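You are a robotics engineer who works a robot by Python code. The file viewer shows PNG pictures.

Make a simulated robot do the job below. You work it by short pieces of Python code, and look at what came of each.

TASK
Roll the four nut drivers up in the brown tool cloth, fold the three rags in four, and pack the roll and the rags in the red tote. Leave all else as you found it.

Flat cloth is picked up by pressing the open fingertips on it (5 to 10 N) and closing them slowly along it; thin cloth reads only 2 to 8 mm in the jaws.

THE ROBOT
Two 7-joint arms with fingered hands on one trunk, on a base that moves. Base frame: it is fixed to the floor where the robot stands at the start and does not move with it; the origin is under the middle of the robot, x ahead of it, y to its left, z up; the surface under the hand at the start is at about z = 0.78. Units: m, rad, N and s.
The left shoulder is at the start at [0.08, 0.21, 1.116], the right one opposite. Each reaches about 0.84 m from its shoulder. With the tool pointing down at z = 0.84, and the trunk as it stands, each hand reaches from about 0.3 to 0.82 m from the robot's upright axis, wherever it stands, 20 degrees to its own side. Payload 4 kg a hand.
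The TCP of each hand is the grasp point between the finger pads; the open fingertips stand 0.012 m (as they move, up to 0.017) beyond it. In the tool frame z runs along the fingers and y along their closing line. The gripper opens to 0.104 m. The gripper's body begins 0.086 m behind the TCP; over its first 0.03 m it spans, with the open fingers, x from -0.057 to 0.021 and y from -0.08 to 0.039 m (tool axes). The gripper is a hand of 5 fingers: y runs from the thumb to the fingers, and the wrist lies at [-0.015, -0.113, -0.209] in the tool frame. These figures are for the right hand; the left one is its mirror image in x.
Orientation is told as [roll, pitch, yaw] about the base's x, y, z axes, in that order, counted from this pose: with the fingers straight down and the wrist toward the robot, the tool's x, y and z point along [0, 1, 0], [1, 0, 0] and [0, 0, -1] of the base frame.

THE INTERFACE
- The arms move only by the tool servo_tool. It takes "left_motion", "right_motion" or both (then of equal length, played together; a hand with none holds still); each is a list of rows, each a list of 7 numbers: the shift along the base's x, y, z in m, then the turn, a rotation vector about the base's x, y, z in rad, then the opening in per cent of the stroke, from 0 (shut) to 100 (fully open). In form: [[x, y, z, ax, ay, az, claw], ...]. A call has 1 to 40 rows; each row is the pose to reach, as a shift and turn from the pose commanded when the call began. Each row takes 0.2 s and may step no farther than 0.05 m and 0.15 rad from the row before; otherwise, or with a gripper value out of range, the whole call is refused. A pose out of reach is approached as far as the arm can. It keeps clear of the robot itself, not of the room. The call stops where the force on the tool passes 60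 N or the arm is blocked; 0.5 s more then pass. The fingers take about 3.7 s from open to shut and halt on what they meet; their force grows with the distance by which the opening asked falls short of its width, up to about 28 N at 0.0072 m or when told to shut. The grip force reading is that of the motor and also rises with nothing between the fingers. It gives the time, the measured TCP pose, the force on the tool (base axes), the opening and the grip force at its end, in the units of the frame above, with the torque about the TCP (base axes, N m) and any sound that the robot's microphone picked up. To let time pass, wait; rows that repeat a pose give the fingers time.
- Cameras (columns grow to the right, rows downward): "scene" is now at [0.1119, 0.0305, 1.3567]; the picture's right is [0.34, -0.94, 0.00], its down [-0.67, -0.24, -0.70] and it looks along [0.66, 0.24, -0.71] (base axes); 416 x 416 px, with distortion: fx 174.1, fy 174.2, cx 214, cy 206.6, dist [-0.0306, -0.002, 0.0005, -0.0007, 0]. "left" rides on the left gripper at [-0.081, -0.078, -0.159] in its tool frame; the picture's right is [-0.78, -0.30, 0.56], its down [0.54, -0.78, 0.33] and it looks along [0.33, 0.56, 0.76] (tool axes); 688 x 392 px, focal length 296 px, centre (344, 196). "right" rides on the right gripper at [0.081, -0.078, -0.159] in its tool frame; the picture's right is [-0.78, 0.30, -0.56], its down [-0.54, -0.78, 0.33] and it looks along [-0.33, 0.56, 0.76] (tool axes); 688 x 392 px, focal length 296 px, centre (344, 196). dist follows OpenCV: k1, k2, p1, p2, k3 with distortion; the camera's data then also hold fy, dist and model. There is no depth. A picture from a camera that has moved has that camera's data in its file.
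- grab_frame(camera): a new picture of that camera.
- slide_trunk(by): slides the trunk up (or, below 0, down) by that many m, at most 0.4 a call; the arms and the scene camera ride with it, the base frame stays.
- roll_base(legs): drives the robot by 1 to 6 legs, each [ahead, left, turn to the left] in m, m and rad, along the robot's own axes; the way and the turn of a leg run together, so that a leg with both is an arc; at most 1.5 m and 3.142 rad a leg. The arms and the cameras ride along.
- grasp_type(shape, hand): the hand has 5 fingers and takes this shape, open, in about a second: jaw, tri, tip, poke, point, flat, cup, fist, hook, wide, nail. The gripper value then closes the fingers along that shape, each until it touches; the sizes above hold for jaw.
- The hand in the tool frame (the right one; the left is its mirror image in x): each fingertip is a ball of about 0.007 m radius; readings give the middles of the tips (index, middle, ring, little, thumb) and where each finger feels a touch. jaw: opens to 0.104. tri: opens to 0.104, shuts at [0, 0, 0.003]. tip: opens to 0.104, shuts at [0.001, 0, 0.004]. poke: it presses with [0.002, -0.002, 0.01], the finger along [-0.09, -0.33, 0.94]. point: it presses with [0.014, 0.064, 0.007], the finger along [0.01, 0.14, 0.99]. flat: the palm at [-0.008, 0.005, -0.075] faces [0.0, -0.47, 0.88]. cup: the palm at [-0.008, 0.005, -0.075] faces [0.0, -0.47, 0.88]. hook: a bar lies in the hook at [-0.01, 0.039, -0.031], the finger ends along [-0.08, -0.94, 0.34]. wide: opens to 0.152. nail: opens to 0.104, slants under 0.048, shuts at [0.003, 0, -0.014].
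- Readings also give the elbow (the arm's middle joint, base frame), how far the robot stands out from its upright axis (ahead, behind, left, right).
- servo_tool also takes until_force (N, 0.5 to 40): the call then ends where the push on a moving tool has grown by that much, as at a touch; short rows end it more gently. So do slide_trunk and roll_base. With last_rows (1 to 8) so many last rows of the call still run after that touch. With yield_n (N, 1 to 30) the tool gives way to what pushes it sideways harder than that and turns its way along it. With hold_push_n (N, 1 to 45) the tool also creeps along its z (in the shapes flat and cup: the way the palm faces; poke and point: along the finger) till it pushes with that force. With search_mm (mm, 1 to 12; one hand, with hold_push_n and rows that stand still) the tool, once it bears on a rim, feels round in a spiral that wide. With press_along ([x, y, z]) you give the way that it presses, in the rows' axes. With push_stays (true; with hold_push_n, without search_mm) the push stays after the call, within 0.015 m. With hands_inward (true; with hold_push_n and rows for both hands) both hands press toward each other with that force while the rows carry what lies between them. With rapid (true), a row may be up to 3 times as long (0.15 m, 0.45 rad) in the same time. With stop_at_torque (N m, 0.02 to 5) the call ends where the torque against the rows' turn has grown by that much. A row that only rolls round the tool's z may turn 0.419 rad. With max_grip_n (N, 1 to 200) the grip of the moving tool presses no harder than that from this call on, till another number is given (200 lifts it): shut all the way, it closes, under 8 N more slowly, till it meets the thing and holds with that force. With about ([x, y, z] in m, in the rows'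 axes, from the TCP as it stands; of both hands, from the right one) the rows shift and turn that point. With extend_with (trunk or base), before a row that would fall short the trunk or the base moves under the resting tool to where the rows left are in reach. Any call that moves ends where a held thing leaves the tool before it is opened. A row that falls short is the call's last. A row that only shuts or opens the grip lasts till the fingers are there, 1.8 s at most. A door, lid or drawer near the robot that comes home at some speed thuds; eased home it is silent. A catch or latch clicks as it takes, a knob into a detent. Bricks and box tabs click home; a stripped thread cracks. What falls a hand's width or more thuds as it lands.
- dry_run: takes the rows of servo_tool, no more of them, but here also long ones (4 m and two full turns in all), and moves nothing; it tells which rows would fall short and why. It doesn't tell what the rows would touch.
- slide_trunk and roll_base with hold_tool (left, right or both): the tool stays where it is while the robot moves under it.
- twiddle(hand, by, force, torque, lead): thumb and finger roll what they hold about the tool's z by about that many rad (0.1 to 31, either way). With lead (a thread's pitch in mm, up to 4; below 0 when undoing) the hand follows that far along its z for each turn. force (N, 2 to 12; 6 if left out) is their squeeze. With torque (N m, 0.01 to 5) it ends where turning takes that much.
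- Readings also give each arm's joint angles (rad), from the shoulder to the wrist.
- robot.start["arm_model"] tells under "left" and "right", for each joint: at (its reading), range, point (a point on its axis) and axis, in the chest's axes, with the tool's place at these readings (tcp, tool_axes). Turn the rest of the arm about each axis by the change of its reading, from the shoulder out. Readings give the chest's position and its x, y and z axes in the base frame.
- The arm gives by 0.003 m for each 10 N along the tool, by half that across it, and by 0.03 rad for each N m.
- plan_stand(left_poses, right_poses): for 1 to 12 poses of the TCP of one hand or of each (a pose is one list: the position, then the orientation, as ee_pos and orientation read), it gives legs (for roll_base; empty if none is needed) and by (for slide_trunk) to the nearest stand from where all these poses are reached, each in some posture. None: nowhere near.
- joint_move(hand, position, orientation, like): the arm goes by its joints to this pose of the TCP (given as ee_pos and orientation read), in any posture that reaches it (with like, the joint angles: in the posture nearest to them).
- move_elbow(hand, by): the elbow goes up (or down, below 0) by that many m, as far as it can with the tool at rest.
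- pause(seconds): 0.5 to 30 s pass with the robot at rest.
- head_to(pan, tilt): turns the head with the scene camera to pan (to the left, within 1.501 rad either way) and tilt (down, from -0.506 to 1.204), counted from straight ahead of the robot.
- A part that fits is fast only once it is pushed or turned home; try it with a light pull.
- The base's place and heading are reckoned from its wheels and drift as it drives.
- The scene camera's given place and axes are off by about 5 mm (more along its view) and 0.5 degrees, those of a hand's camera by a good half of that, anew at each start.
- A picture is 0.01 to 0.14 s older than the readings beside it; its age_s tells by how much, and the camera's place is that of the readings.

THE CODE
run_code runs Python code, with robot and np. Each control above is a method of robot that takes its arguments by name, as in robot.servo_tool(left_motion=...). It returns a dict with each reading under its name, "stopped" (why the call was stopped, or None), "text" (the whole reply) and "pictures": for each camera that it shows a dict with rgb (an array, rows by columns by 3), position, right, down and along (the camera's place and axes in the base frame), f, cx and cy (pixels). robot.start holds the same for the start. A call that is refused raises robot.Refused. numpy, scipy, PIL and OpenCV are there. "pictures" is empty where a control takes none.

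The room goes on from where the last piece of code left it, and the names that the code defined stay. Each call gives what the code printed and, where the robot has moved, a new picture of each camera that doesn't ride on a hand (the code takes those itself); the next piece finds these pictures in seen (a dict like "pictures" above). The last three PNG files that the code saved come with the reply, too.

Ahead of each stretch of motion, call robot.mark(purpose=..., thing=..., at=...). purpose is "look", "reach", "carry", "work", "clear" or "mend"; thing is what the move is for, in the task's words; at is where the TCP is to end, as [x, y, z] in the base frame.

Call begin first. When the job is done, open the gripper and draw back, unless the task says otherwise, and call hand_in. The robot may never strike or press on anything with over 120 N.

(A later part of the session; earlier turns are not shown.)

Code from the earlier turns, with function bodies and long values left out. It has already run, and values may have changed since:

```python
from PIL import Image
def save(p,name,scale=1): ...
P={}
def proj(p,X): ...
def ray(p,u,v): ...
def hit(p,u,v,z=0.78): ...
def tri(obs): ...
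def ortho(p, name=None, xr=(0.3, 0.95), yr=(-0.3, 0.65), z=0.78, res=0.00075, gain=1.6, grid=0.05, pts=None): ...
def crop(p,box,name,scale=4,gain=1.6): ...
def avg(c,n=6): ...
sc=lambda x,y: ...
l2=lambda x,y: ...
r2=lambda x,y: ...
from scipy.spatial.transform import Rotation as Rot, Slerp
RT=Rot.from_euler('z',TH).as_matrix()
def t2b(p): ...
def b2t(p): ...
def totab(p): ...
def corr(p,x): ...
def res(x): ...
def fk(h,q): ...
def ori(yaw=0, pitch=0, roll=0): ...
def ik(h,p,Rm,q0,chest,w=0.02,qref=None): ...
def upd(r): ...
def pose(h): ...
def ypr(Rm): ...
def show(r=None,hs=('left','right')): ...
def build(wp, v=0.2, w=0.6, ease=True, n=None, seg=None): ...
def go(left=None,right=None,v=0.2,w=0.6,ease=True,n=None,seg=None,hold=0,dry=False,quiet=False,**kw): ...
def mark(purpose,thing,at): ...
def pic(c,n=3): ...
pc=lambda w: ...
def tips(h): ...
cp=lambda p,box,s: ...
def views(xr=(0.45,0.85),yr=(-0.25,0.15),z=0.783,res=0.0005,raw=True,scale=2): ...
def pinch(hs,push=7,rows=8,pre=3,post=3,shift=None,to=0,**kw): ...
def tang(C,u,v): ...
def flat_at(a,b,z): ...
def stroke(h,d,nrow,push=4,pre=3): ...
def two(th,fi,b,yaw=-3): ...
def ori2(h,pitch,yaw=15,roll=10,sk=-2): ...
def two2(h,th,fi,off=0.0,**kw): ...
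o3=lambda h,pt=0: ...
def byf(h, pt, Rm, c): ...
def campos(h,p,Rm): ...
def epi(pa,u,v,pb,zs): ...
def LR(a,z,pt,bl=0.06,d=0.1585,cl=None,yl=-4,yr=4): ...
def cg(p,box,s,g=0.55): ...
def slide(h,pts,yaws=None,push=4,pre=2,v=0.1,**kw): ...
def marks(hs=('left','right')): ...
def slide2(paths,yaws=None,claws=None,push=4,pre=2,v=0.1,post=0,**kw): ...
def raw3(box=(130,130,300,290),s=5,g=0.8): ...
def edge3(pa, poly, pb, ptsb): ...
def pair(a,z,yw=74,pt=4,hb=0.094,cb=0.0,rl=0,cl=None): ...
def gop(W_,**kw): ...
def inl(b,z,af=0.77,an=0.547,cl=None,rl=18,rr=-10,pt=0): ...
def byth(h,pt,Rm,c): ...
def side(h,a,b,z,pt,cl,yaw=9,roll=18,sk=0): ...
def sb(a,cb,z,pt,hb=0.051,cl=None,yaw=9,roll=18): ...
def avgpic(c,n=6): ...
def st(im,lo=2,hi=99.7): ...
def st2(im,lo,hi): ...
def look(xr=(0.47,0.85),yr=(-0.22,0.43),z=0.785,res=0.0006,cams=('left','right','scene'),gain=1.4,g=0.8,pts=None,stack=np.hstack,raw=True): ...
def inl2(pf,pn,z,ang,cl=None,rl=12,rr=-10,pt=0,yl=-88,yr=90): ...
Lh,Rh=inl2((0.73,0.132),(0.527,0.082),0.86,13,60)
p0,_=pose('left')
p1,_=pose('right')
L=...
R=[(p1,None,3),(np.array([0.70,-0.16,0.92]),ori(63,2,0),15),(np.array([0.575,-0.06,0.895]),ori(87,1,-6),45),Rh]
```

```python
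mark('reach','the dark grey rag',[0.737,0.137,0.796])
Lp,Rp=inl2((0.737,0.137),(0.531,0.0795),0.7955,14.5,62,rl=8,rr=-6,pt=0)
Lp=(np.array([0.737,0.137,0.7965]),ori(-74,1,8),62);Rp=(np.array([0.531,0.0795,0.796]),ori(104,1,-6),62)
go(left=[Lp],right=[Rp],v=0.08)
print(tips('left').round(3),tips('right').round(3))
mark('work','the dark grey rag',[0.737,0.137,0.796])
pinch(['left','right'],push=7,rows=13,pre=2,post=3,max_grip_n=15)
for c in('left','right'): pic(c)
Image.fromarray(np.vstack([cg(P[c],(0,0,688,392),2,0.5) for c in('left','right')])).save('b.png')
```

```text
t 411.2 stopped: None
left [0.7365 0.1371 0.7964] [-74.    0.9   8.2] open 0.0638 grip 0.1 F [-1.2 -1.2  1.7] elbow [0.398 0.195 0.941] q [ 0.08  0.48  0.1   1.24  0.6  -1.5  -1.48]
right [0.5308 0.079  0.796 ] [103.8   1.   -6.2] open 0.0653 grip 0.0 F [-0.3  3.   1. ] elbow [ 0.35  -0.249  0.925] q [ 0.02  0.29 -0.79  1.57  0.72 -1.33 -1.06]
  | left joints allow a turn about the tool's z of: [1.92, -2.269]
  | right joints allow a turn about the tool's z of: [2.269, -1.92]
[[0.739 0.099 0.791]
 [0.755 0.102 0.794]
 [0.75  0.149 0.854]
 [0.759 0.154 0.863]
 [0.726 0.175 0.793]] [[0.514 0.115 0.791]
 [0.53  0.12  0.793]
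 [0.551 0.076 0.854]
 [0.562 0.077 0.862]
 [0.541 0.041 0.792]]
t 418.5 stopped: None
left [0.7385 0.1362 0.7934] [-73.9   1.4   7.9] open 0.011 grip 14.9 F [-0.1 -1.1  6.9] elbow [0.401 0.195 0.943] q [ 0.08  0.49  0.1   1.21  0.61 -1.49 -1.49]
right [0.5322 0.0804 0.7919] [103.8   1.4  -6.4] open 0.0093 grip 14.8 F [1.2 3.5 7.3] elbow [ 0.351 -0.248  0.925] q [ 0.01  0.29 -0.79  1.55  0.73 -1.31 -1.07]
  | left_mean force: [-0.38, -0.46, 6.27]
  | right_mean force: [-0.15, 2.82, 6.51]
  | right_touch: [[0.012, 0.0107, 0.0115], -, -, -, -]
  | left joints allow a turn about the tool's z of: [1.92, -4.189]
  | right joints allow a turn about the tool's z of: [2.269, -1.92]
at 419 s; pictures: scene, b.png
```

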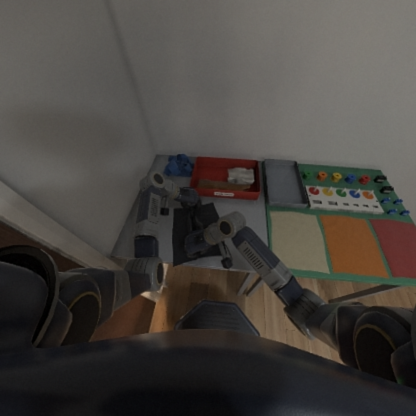

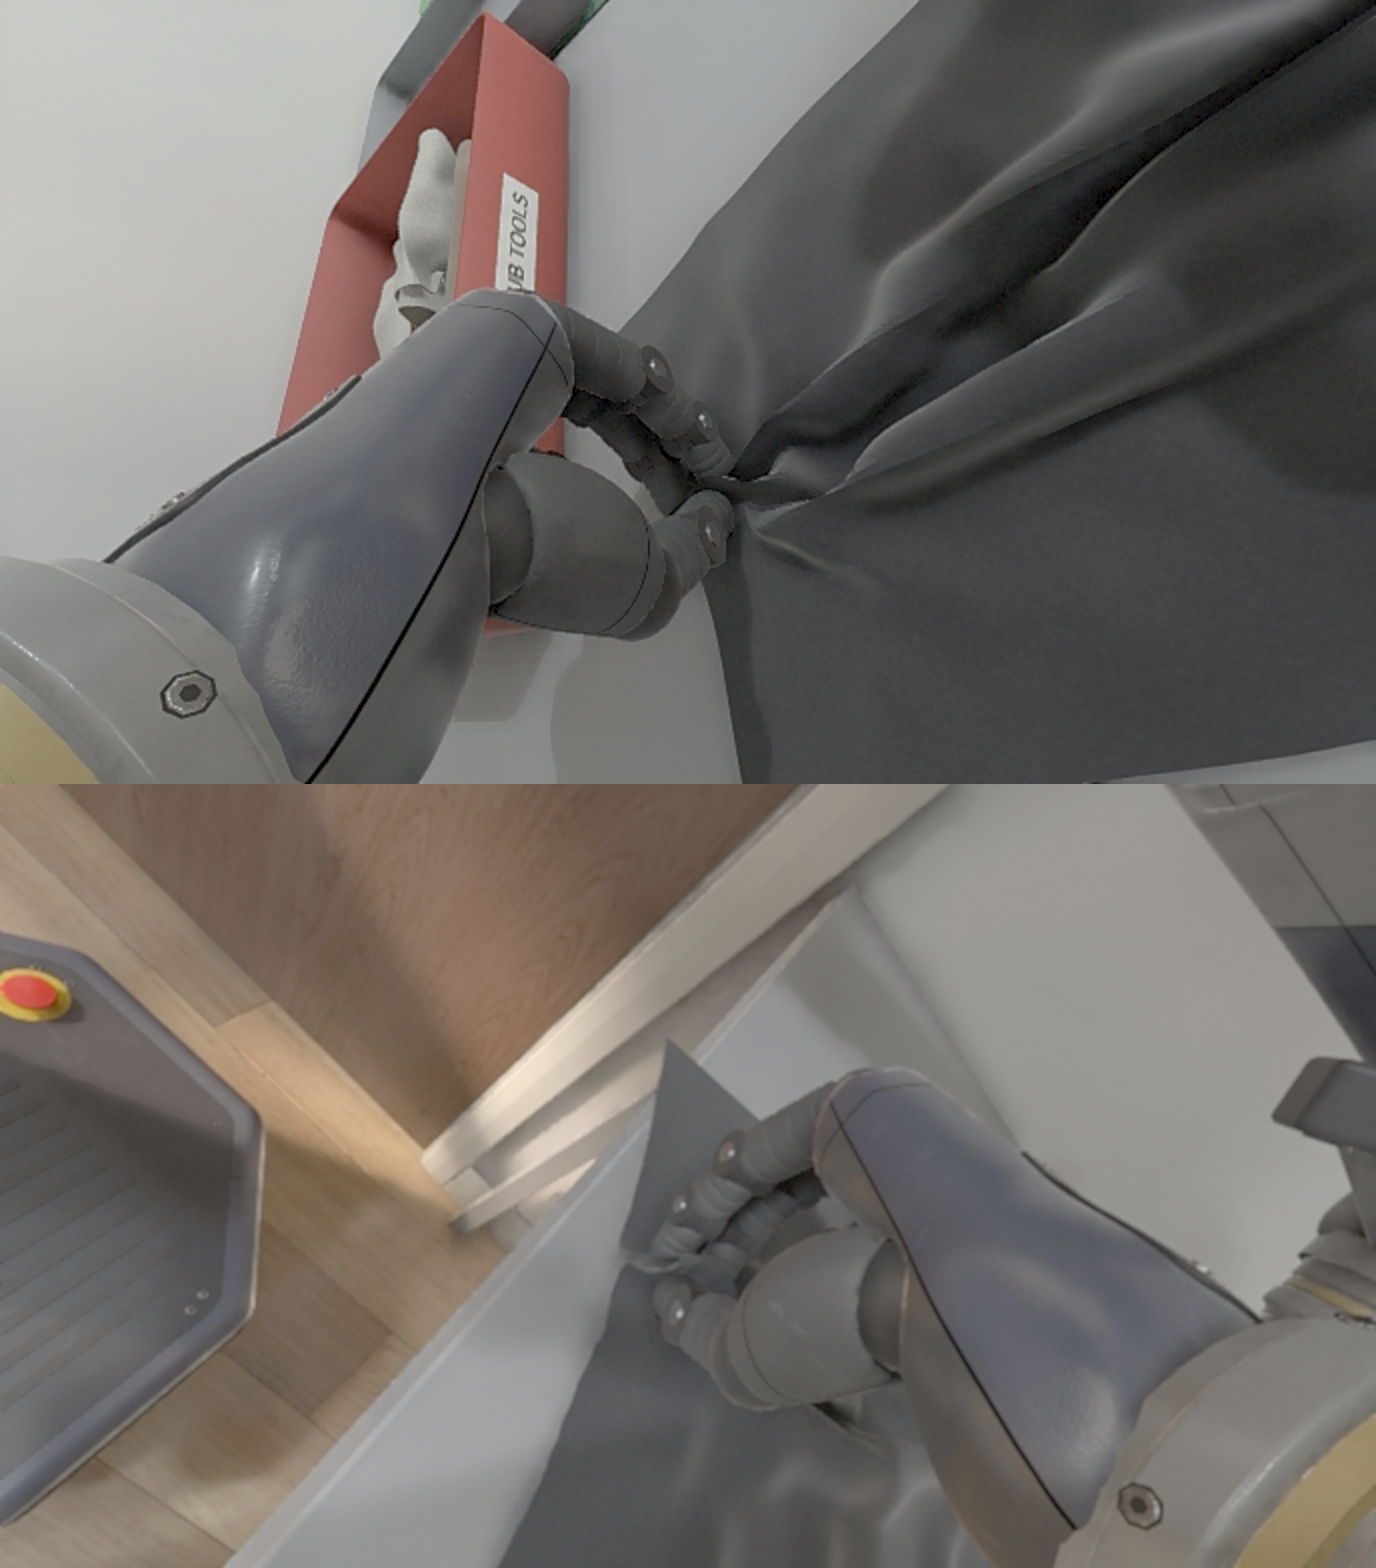

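```python
mark('work','the dark grey rag',[0.765,0.10,0.93])
W1=[((np.array([0.741,0.135,0.83]),ori(-75,0,9),None),(np.array([0.531,0.082,0.829]),ori(103,0,-7),None)),
    ((np.array([0.755,0.115,0.885]),ori(-82,0,11),None),(np.array([0.538,0.092,0.884]),ori(96,0,-9),None)),
    inl(0.10,0.925,af=0.764,an=0.544,rl=12,rr=-10)]
gop(W1,v=0.1)
look(xr=(0.45,0.83),yr=(-0.1,0.32),z=0.784,res=0.00065,gain=2.4,g=0.5)
```

```text
t 421.1 stopped: None
left [0.7628 0.1011 0.9247] [-87.7  -0.5  12.1] open 0.0087 grip 6.4 F [-2.2 -0.1 -0.7] elbow [0.467 0.194 0.984] q [ 0.04  0.75  0.02  1.28  0.64 -1.78 -1.44]
right [0.5433 0.0994 0.9213] [89.9 -0.3 -9.6] open 0.0046 grip 6.9 F [-0.4  1.6 -1.2] elbow [ 0.413 -0.226  0.948] q [-0.15  0.52 -0.75  1.82  0.58 -1.53 -0.51]
  | left joints allow a turn about the tool's z of: [2.094, -1.222]
  | right joints allow a turn about the tool's z of: [1.745, -1.222]
at 422 s; pictures: scene, a.png, b.png
```

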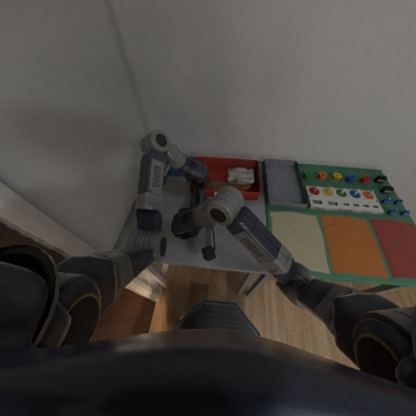

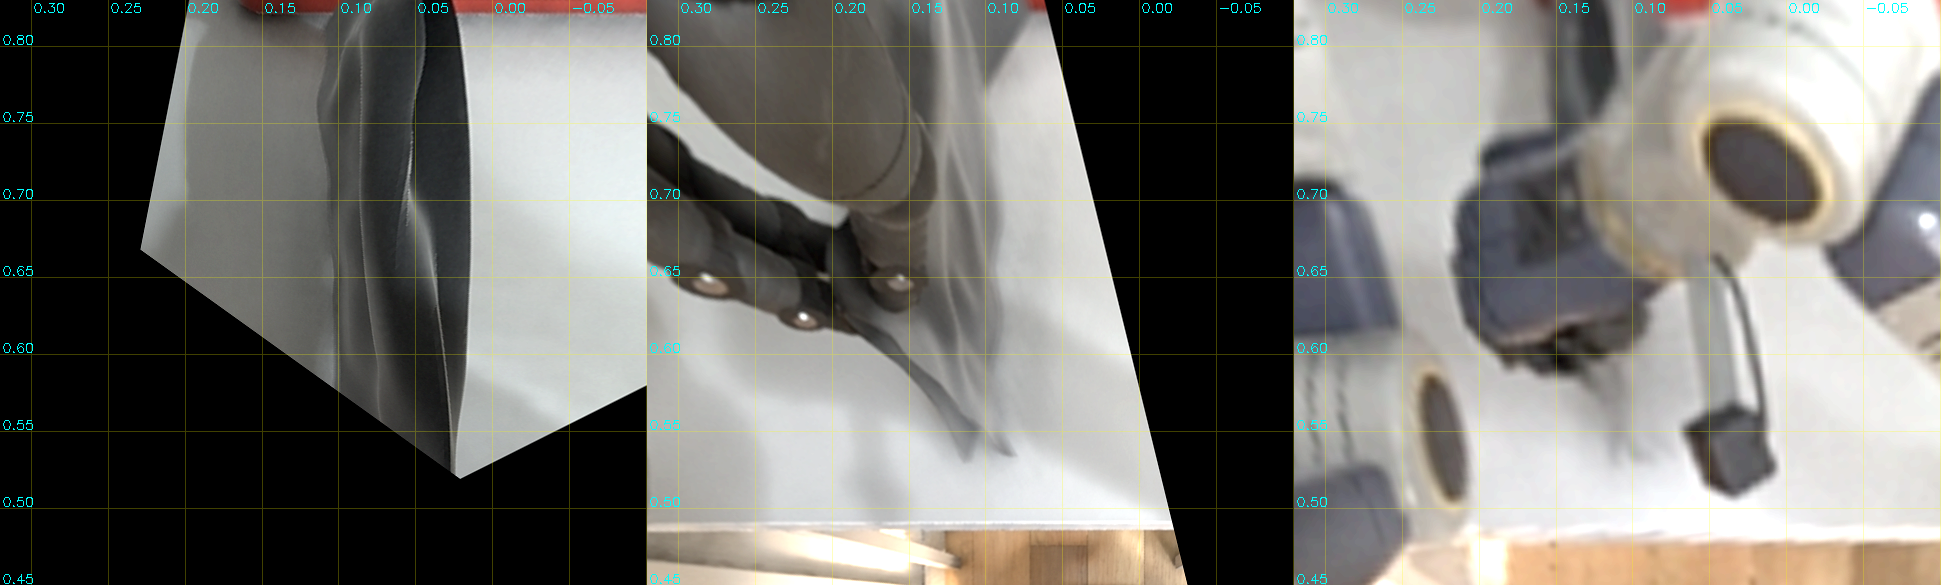

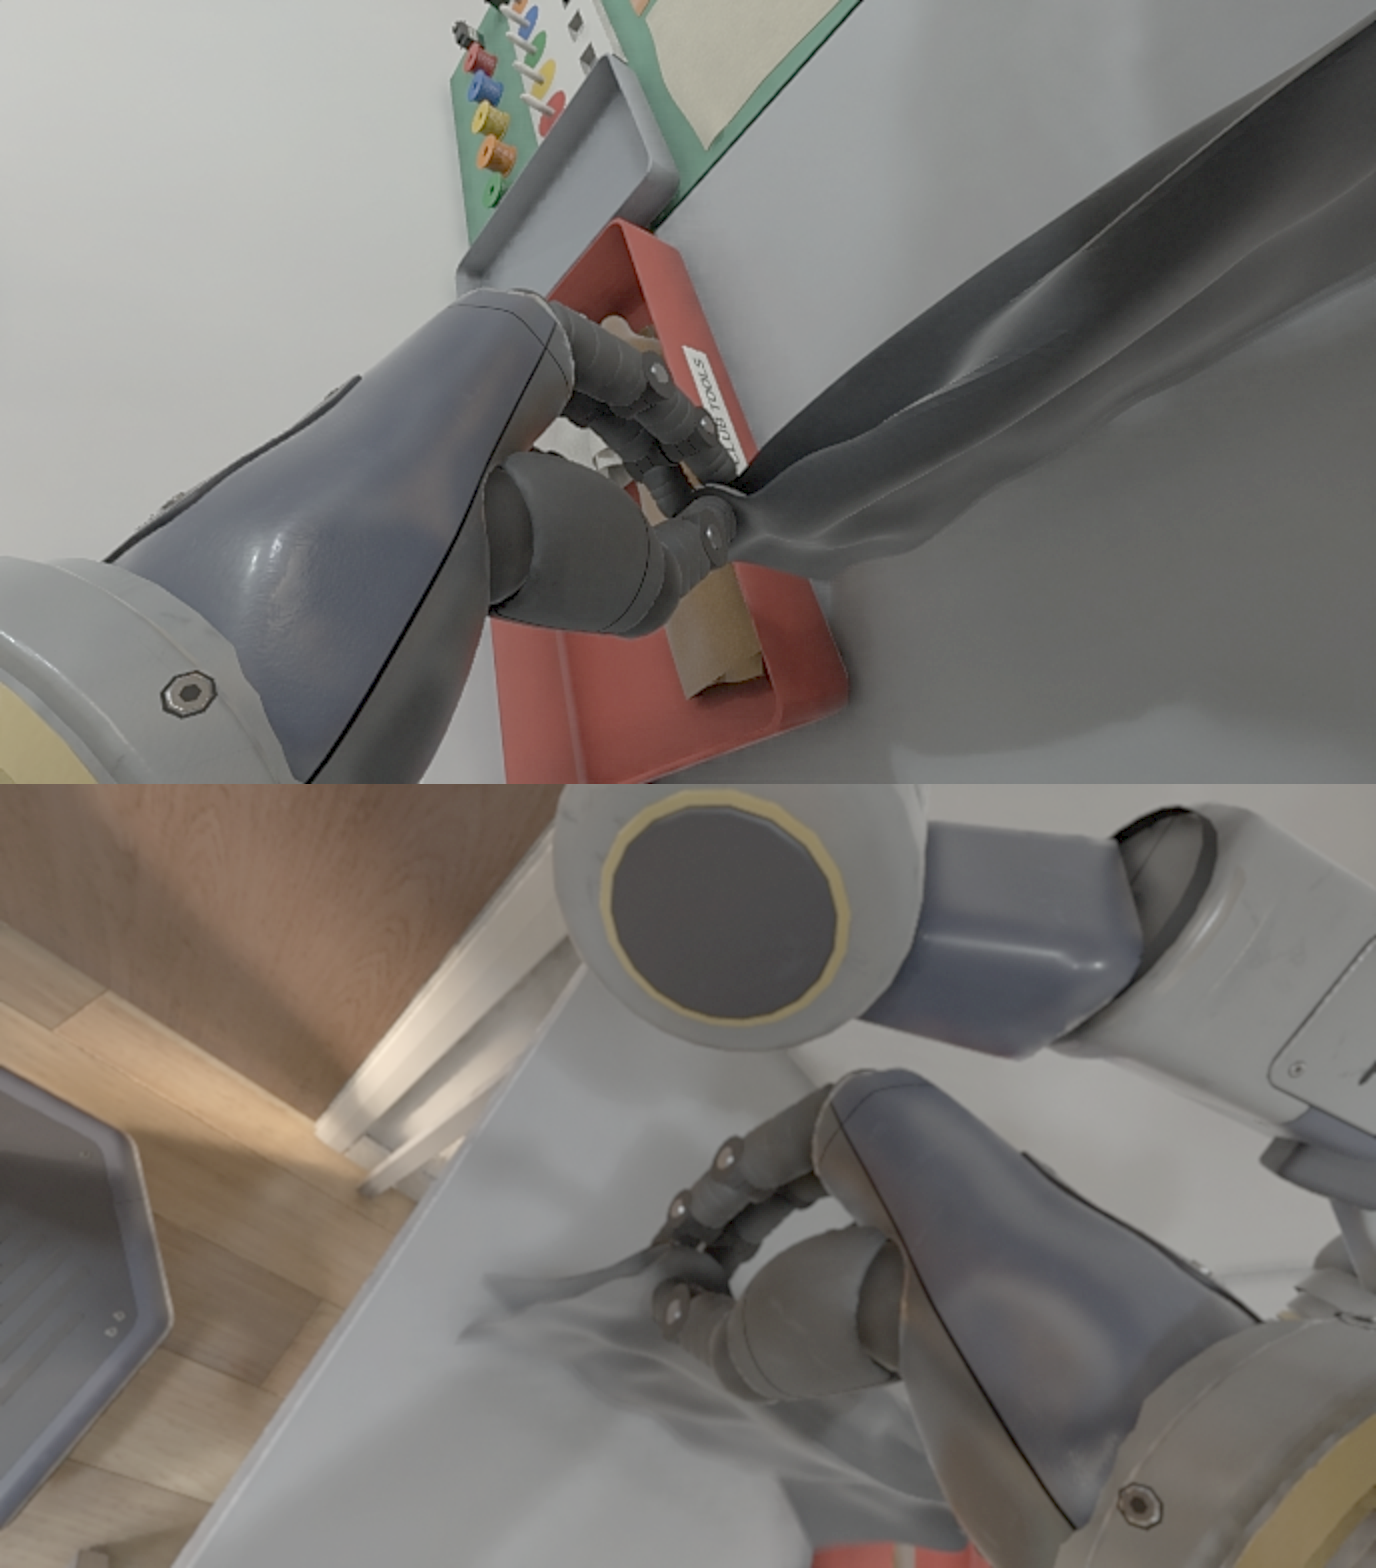

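```python
mark('work','the dark grey rag',[0.765,-0.10,0.805])
f=lambda b,z,cl=None,pt=0: inl(b,z,af=0.764,an=0.544,rl=12,rr=-10,cl=cl,pt=pt)
gop([f(0.07,0.892),f(0.015,0.85),f(-0.04,0.818),f(-0.095,0.803)],v=0.11)
look(xr=(0.47,0.83),yr=(-0.2,0.16),z=0.784,res=0.0006,gain=2.4,g=0.5)
```

```text
t 425.7 stopped: None
left [ 0.7643 -0.0961  0.8062] [-88.2  -0.   12.1] open 0.0087 grip 7.0 F [-0.  -0.1  0.1] elbow [0.453 0.129 0.98 ] q [-0.33  0.73 -0.07  0.89  0.59 -1.21 -1.32]
right [ 0.5445 -0.096   0.8031] [ 90.   -0.2 -10.1] open 0.0046 grip 6.5 F [ 0.8  2.9 -0.1] elbow [ 0.236 -0.225  0.919] q [ 0.4  -0.08 -0.47  1.9   0.59 -1.6  -1.48]
  | left joints allow a turn about the tool's z of: [0.698, -2.793]
  | right joints allow a turn about the tool's z of: [0.698, -2.443]
at 426 s; pictures: scene, a.png, b.png
```

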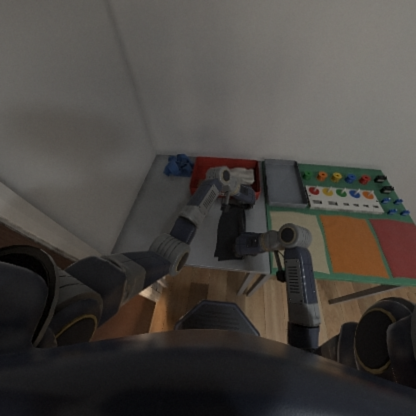

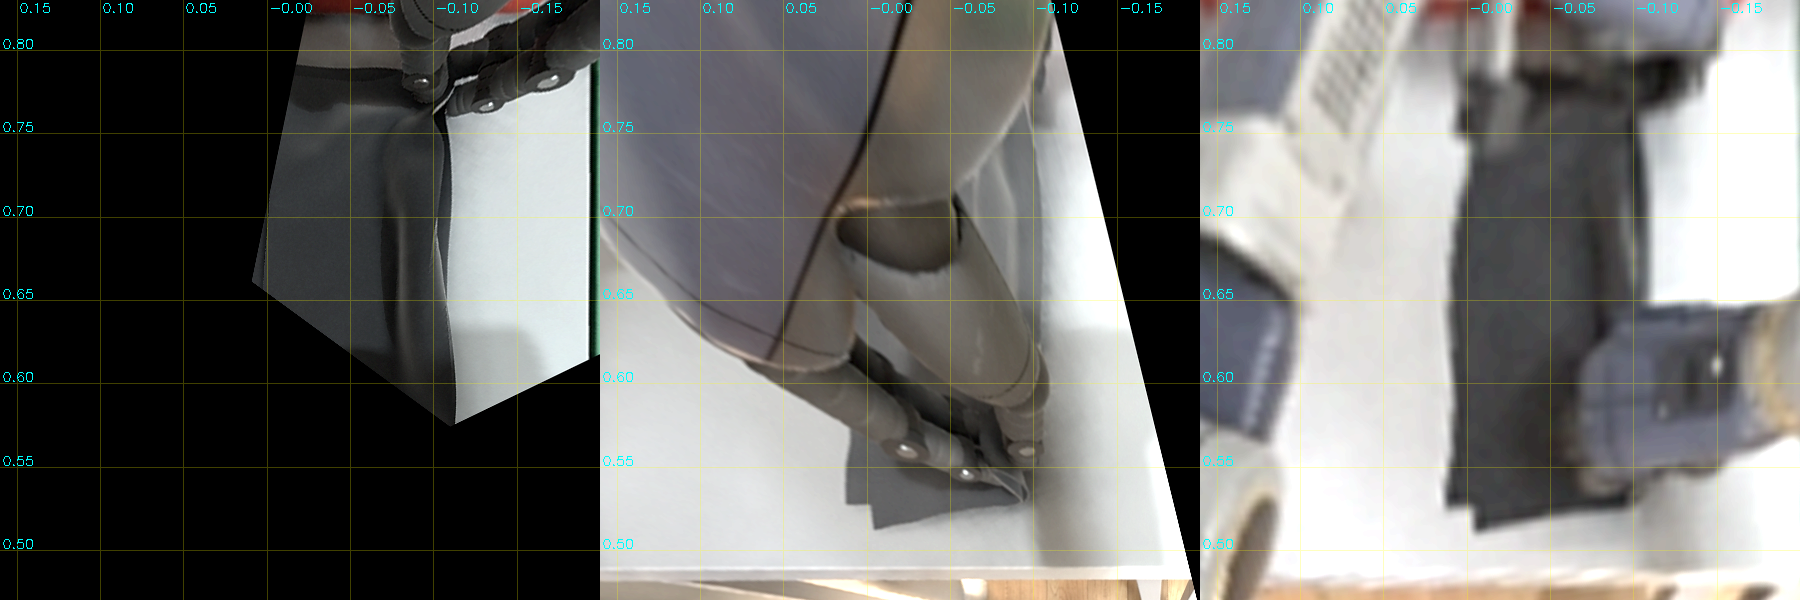

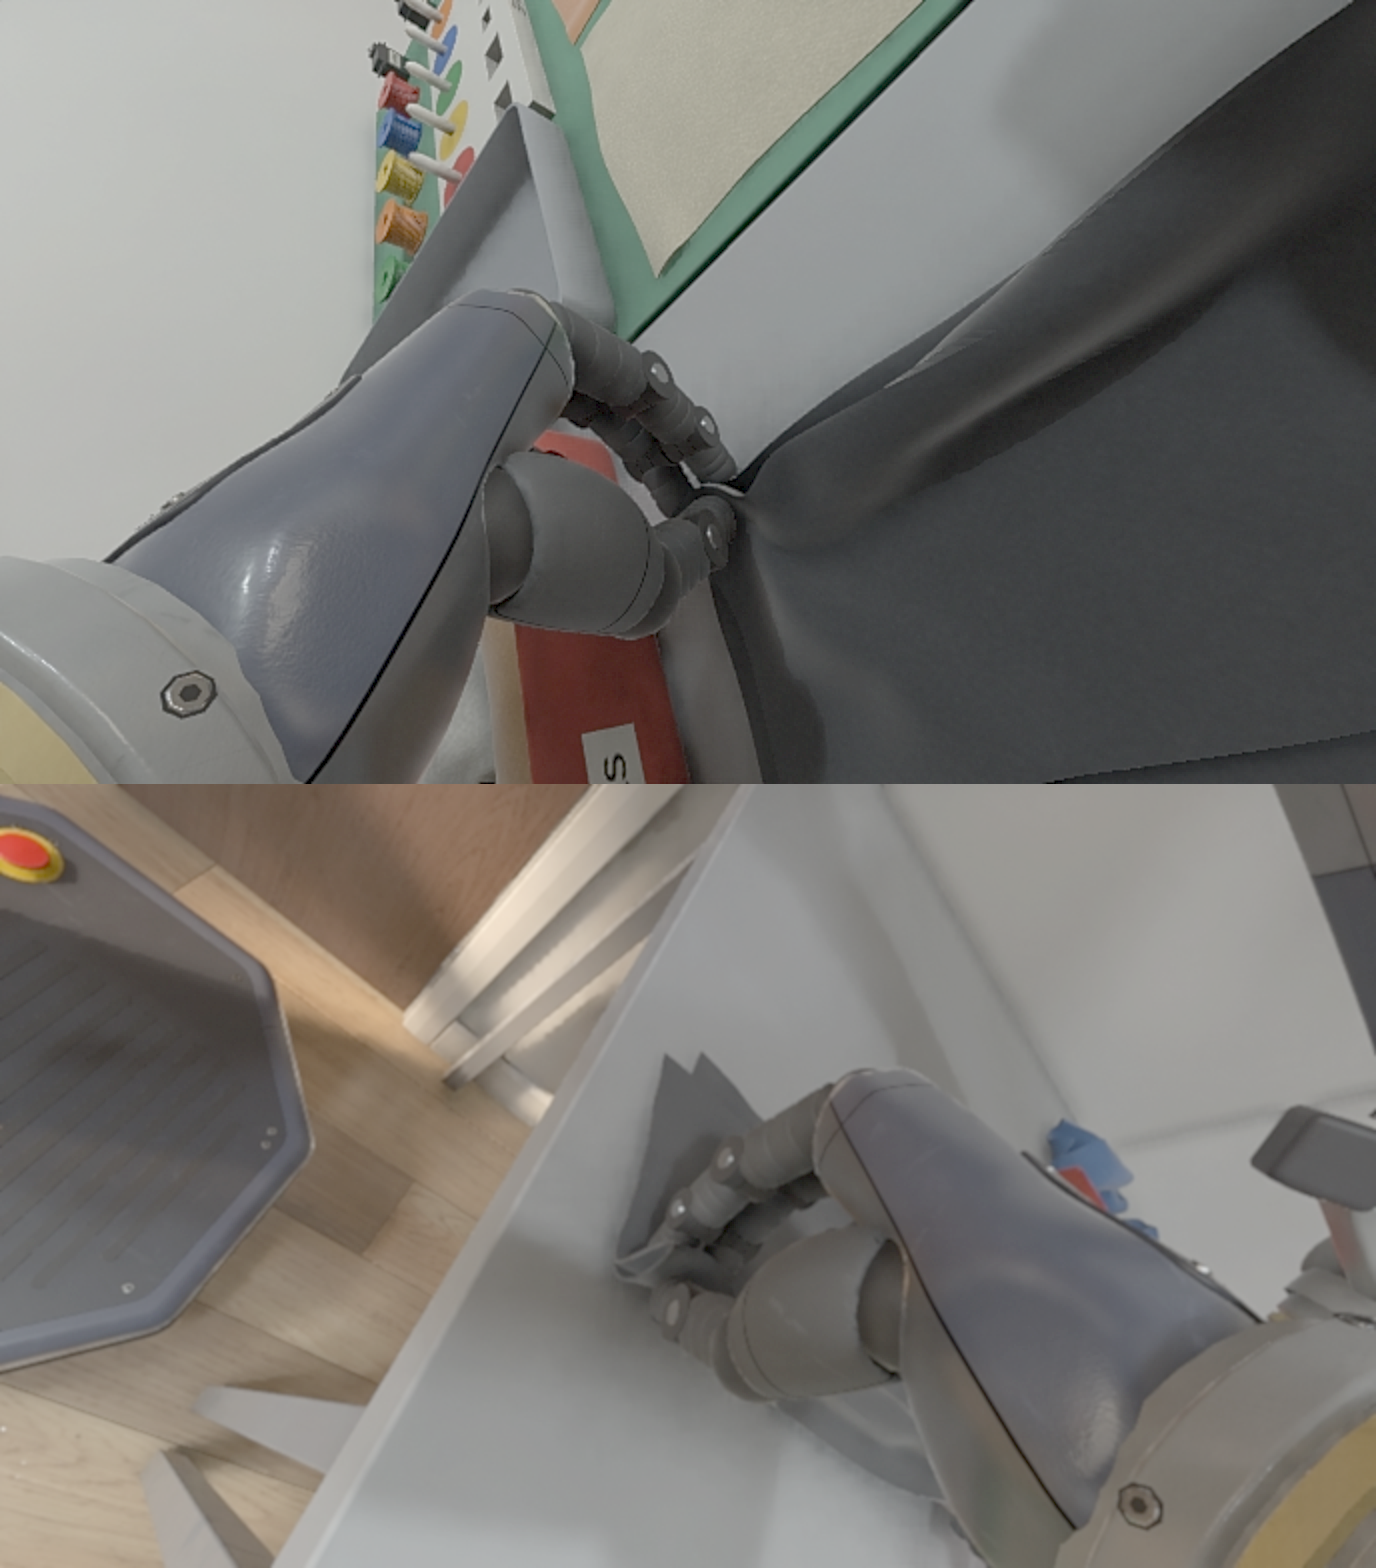

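```python
mark('clear','the dark grey rag',[0.755,-0.10,0.88])
gop([f(-0.108,0.800,22),f(-0.145,0.799,24),f(-0.155,0.825,28)],seg=[1.0,0.7,0.4])
gop([((np.array([0.74,-0.05,0.90]),ori(-55,1,0),45),(np.array([0.57,-0.15,0.89]),ori(62,1,0),45))],v=0.15,w=0.7)
look(xr=(0.47,0.83),yr=(-0.2,0.16),z=0.784,res=0.0006,gain=2.4,g=0.5)
```

```text
t 428.6 stopped: None
left [ 0.7641 -0.1553  0.8275] [-88.2  -0.   12.1] open 0.0296 grip 0.1 F [-1.1 -0.8 -0.3] elbow [0.467 0.101 1.   ] q [-0.44  0.83 -0.09  0.79  0.56 -1.15 -1.21]
right [ 0.5438 -0.1545  0.8252] [ 90.    0.3 -10. ] open 0.0293 grip 0.0 F [ 0.5  1.6 -0.8] elbow [ 0.246 -0.224  0.918] q [ 0.49 -0.04 -0.34  1.94  0.67 -1.79 -1.6 ]
  | left joints allow a turn about the tool's z of: [0.524, -2.443]
  | right joints allow a turn about the tool's z of: [0.698, -0.524]
t 430.2 stopped: None
left [ 0.74   -0.0493  0.9001] [-54.7   0.9  -0.3] open 0.0467 grip 0.0 F [-0.  -1.4  1.3] elbow [0.431 0.132 0.964] q [-0.34  0.64  0.04  1.36  0.36 -1.46 -0.59]
right [ 0.5705 -0.1499  0.89  ] [62.1  1.  -0. ] open 0.0467 grip 0.1 F [ 0.3  0.5 -0.4] elbow [ 0.288 -0.245  0.916] q [ 0.44  0.11 -0.35  2.05  0.66 -1.8  -0.9 ]
  | left joints allow a turn about the tool's z of: [1.571, -2.793]
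  | right joints allow a turn about the tool's z of: [1.745, -3.316]
at 430 s; pictures: scene, a.png, b.png
```

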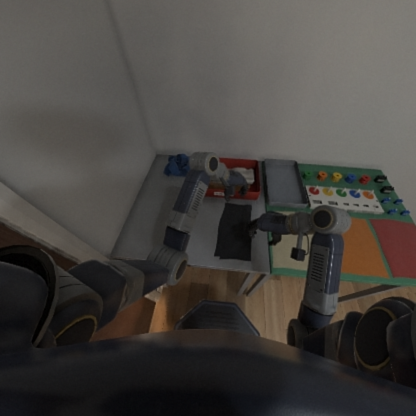

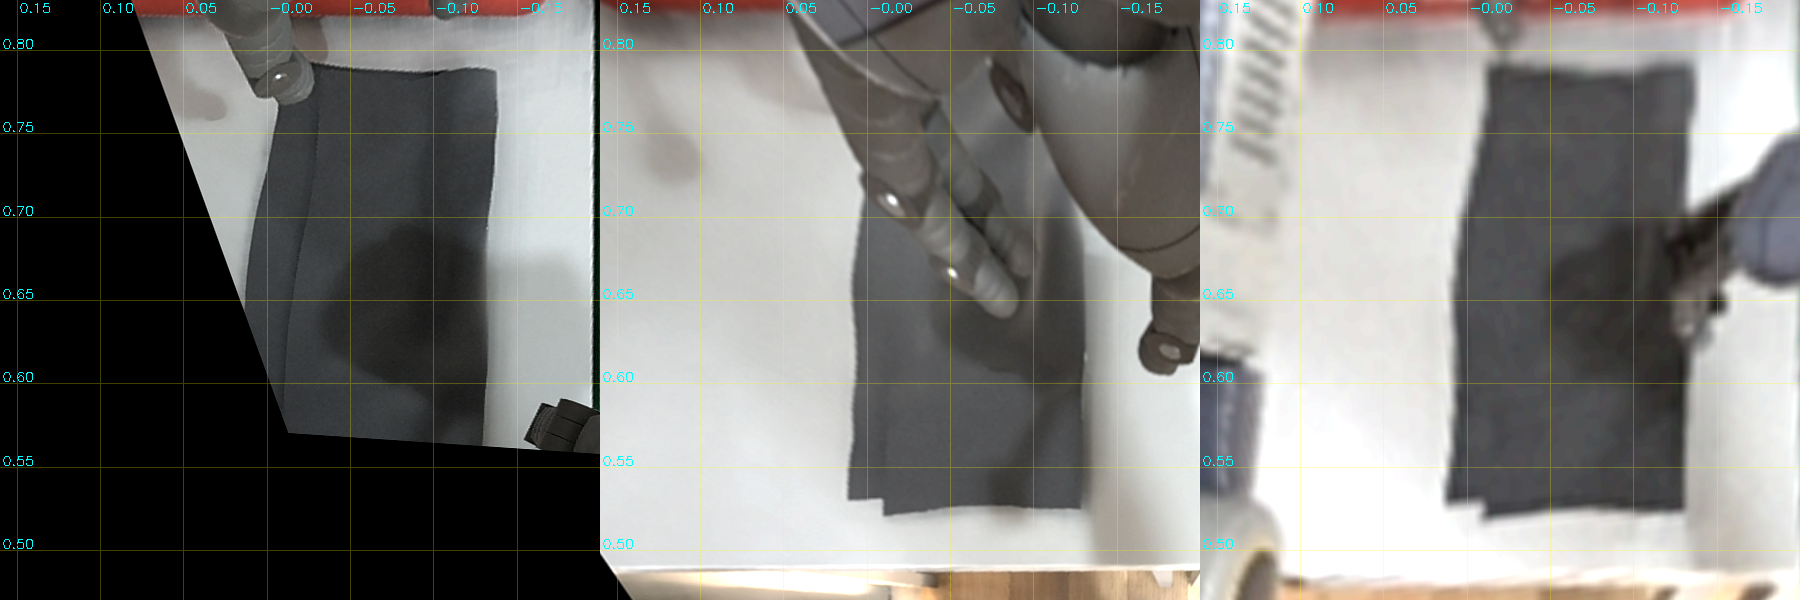

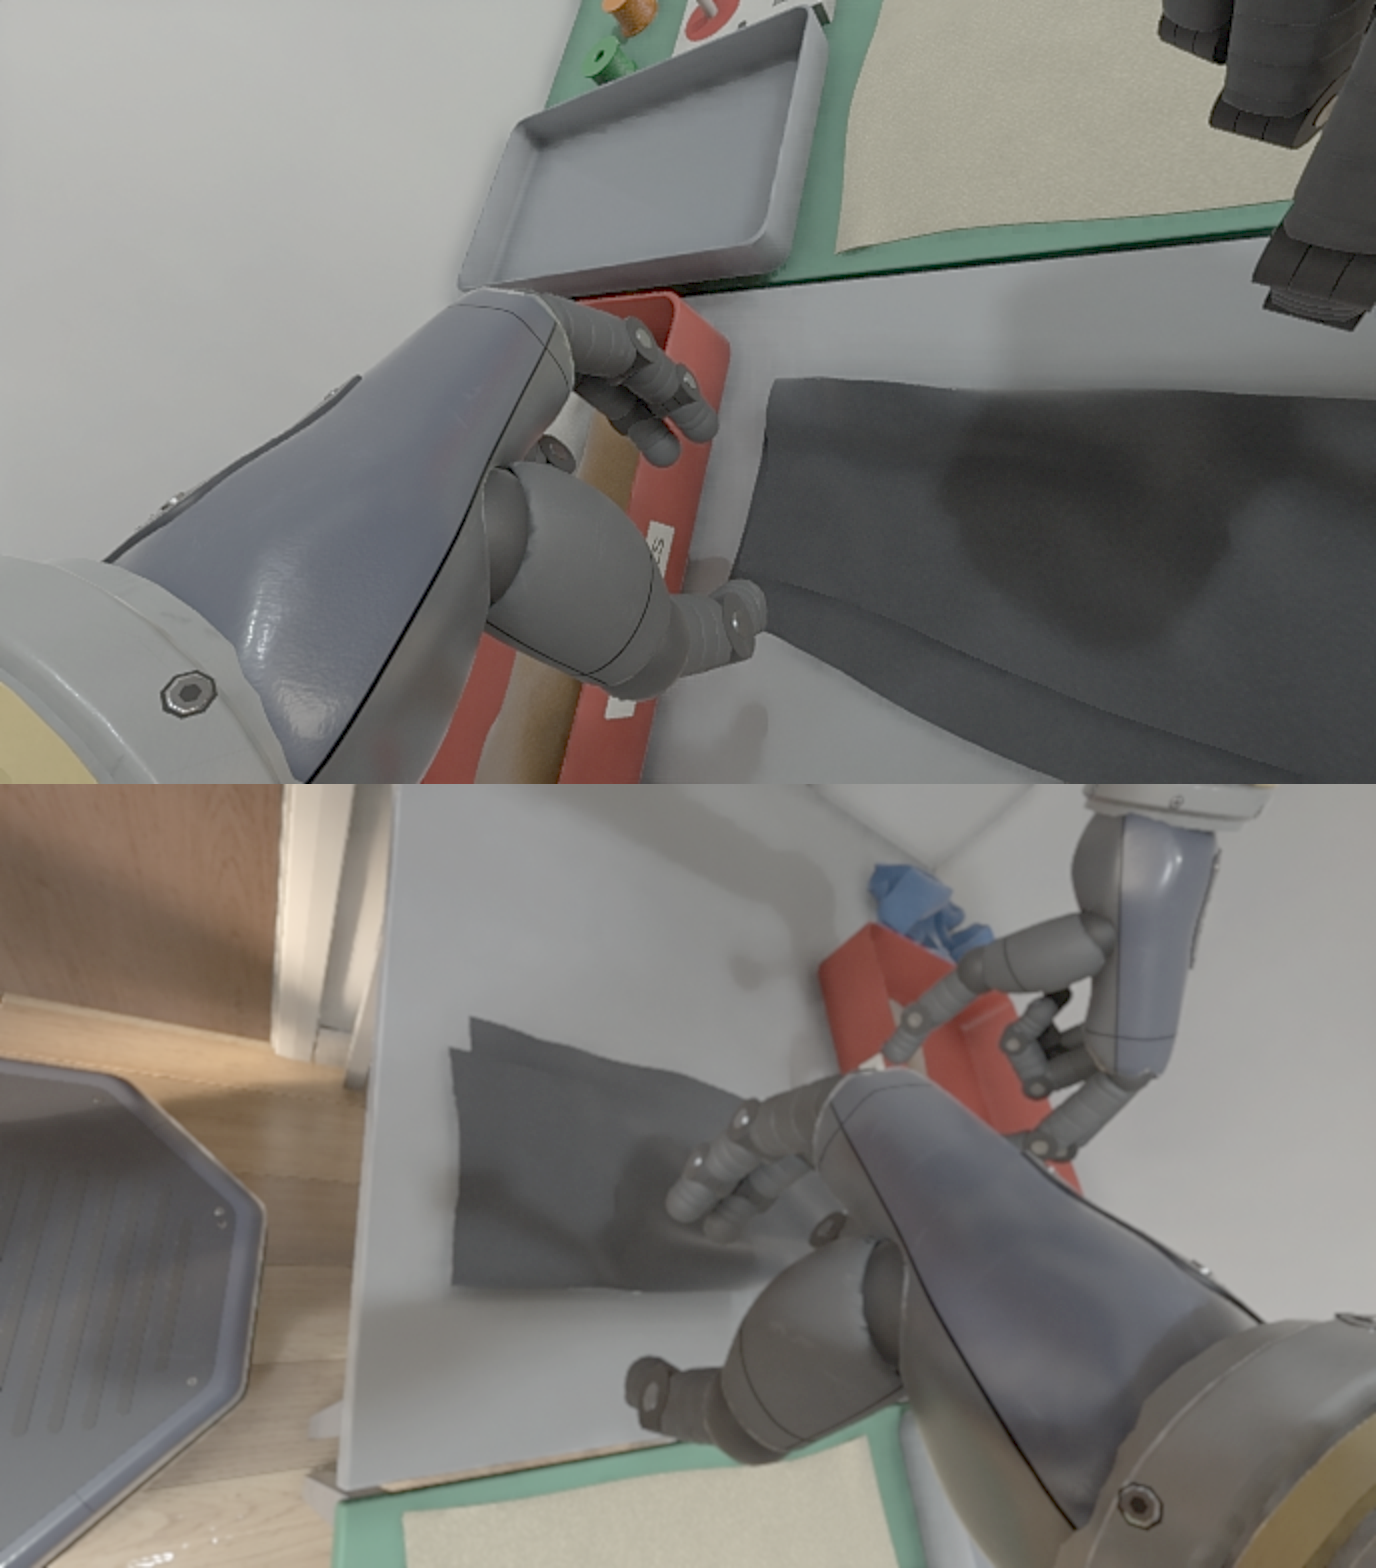

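```python
def camgap(W_,n=12):
    # smallest camera distance along the path
    m=build({'left':[w[0] for w in W_],'right':[w[1] for w in W_]},0.15,0.7,True,None,None)
    out=[]
    for rl,rr in zip(m['left_motion'],m['right_motion']):
        c=[]
        for h,r in(('left',rl),('right',rr)):
            p,Rm=pose(h);c.append(campos(h,p+RT.T@np.array(r[:3]),Rot.from_rotvec(RT.T@np.array(r[3:6])).as_matrix()@Rm))
        out.append(np.linalg.norm(c[0]-c[1]))
    return np.round(out,3)
W2=[sb(0.66,-0.07,0.865,2.5,0.068,cl=58,yaw=14,roll=17),sb(0.653,-0.0735,0.825,2.5,0.0485,cl=60)]
print(camgap(W2))
mark('reach','the dark grey rag',[0.653,-0.026,0.797])
gop(W2,v=0.15,w=0.7)
look(xr=(0.5,0.82),yr=(-0.18,0.06),z=0.786,res=0.0004,gain=2.4,g=0.5,pts=[pose('left')[0],pose('right')[0]],raw=False)
```

```text
[0.216 0.196 0.178 0.164 0.151 0.141 0.132 0.124 0.116 0.104 0.079 0.066]
t 433.1 stopped: None
left [ 0.6523 -0.0249  0.8252] [ -8.9   2.7 -17.5] open 0.0606 grip 0.0 F [ 0.9 -0.4  1.8] elbow [0.281 0.182 0.915] q [-0.51  0.09  0.1   1.76  0.08 -1.1   0.34]
right [ 0.6523 -0.1216  0.8241] [ 9.3  2.2 17.5] open 0.0609 grip 0.1 F [1.5 0.6 0.7] elbow [ 0.261 -0.235  0.916] q [ 0.29  0.01 -0.35  1.83  0.34 -1.18 -0.02]
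  | left joints allow a turn about the tool's z of: [3.491, -3.316]
  | right joints allow a turn about the tool's z of: [1.571, -3.491]
at 433 s; pictures: scene, a.png
```

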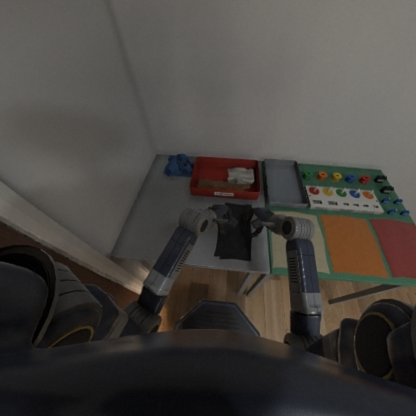

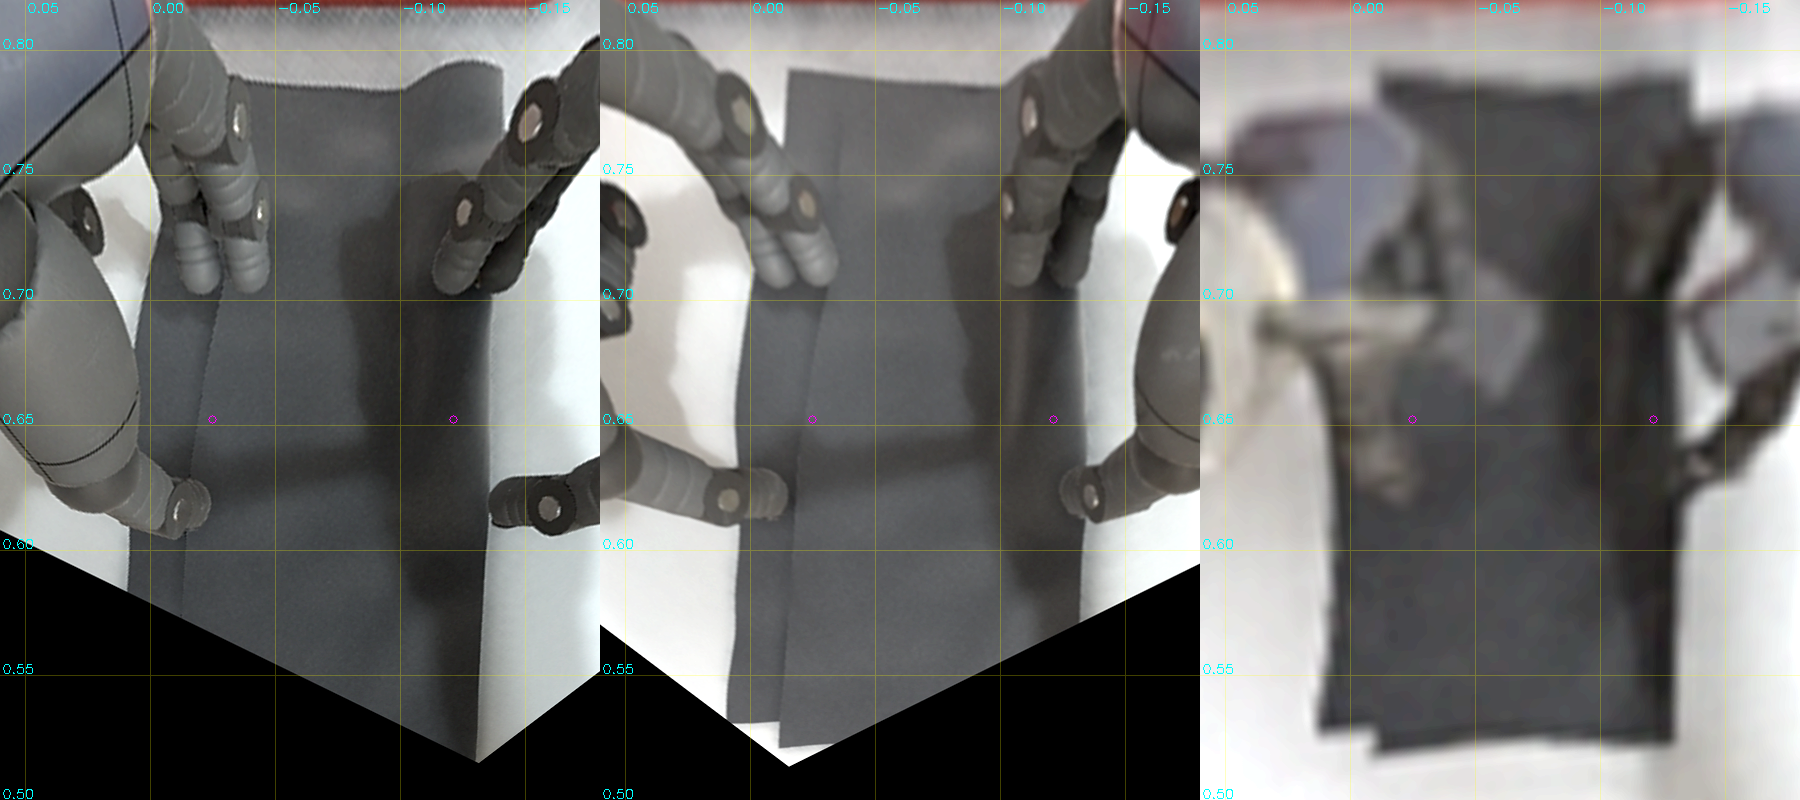

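```python
gop([sb(0.653,-0.0755,0.7975,2.5,0.0475,cl=60)],v=0.06)
print(tips('left').round(3),tips('right').round(3))
mark('work','the dark grey rag',[0.653,-0.028,0.796])
pinch(['left','right'],push=7,rows=13,pre=2,post=3,max_grip_n=15)
for c in('left','right'): pic(c)
Image.fromarray(np.vstack([cg(P[c],(0,0,688,392),2,0.5) for c in('left','right')])).save('b.png')
```

```text
t 434.1 stopped: None
left [ 0.6538 -0.0284  0.7971] [ -8.9   2.2 -17.7] open 0.0606 grip 0.0 F [0.6 0.2 1.5] elbow [0.277 0.184 0.915] q [-0.51  0.07  0.09  1.68  0.08 -1.01  0.34]
right [ 0.6531 -0.1231  0.7982] [ 8.9  2.6 17.5] open 0.0609 grip 0.0 F [1.4 1.1 2.2] elbow [ 0.251 -0.232  0.916] q [ 0.29 -0.02 -0.34  1.77  0.35 -1.08 -0.07]
  | left joints allow a turn about the tool's z of: [3.316, -3.142]
  | right joints allow a turn about the tool's z of: [1.745, -3.316]
[[ 0.689 -0.044  0.798]
 [ 0.693 -0.027  0.792]
 [ 0.651  0.013  0.842]
 [ 0.652  0.026  0.844]
 [ 0.615 -0.023  0.793]] [[ 0.689 -0.107  0.799]
 [ 0.691 -0.125  0.794]
 [ 0.65  -0.164  0.843]
 [ 0.652 -0.177  0.846]
 [ 0.614 -0.128  0.794]]
t 442.5 stopped: None
left [ 0.6542 -0.0309  0.794 ] [ -8.9   2.8 -17.7] open 0.0096 grip 14.8 F [-0.3 -1.1  8.1] elbow [0.277 0.184 0.915] q [-0.51  0.07  0.09  1.66  0.07 -0.98  0.35]
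right [ 0.6541 -0.1192  0.7934] [ 8.9  3.1 17.5] open 0.0107 grip 14.8 F [1.6 3.2 6.8] elbow [ 0.251 -0.232  0.916] q [ 0.28 -0.03 -0.34  1.75  0.35 -1.05 -0.07]
  | left_mean force: [0.23, -0.04, 6.7]
  | right_mean force: [0.88, 1.33, 6.88]
  | left joints allow a turn about the tool's z of: [3.316, -3.142]
  | right joints allow a turn about the tool's z of: [1.92, -3.316]
at 442 s; pictures: scene, b.png
```

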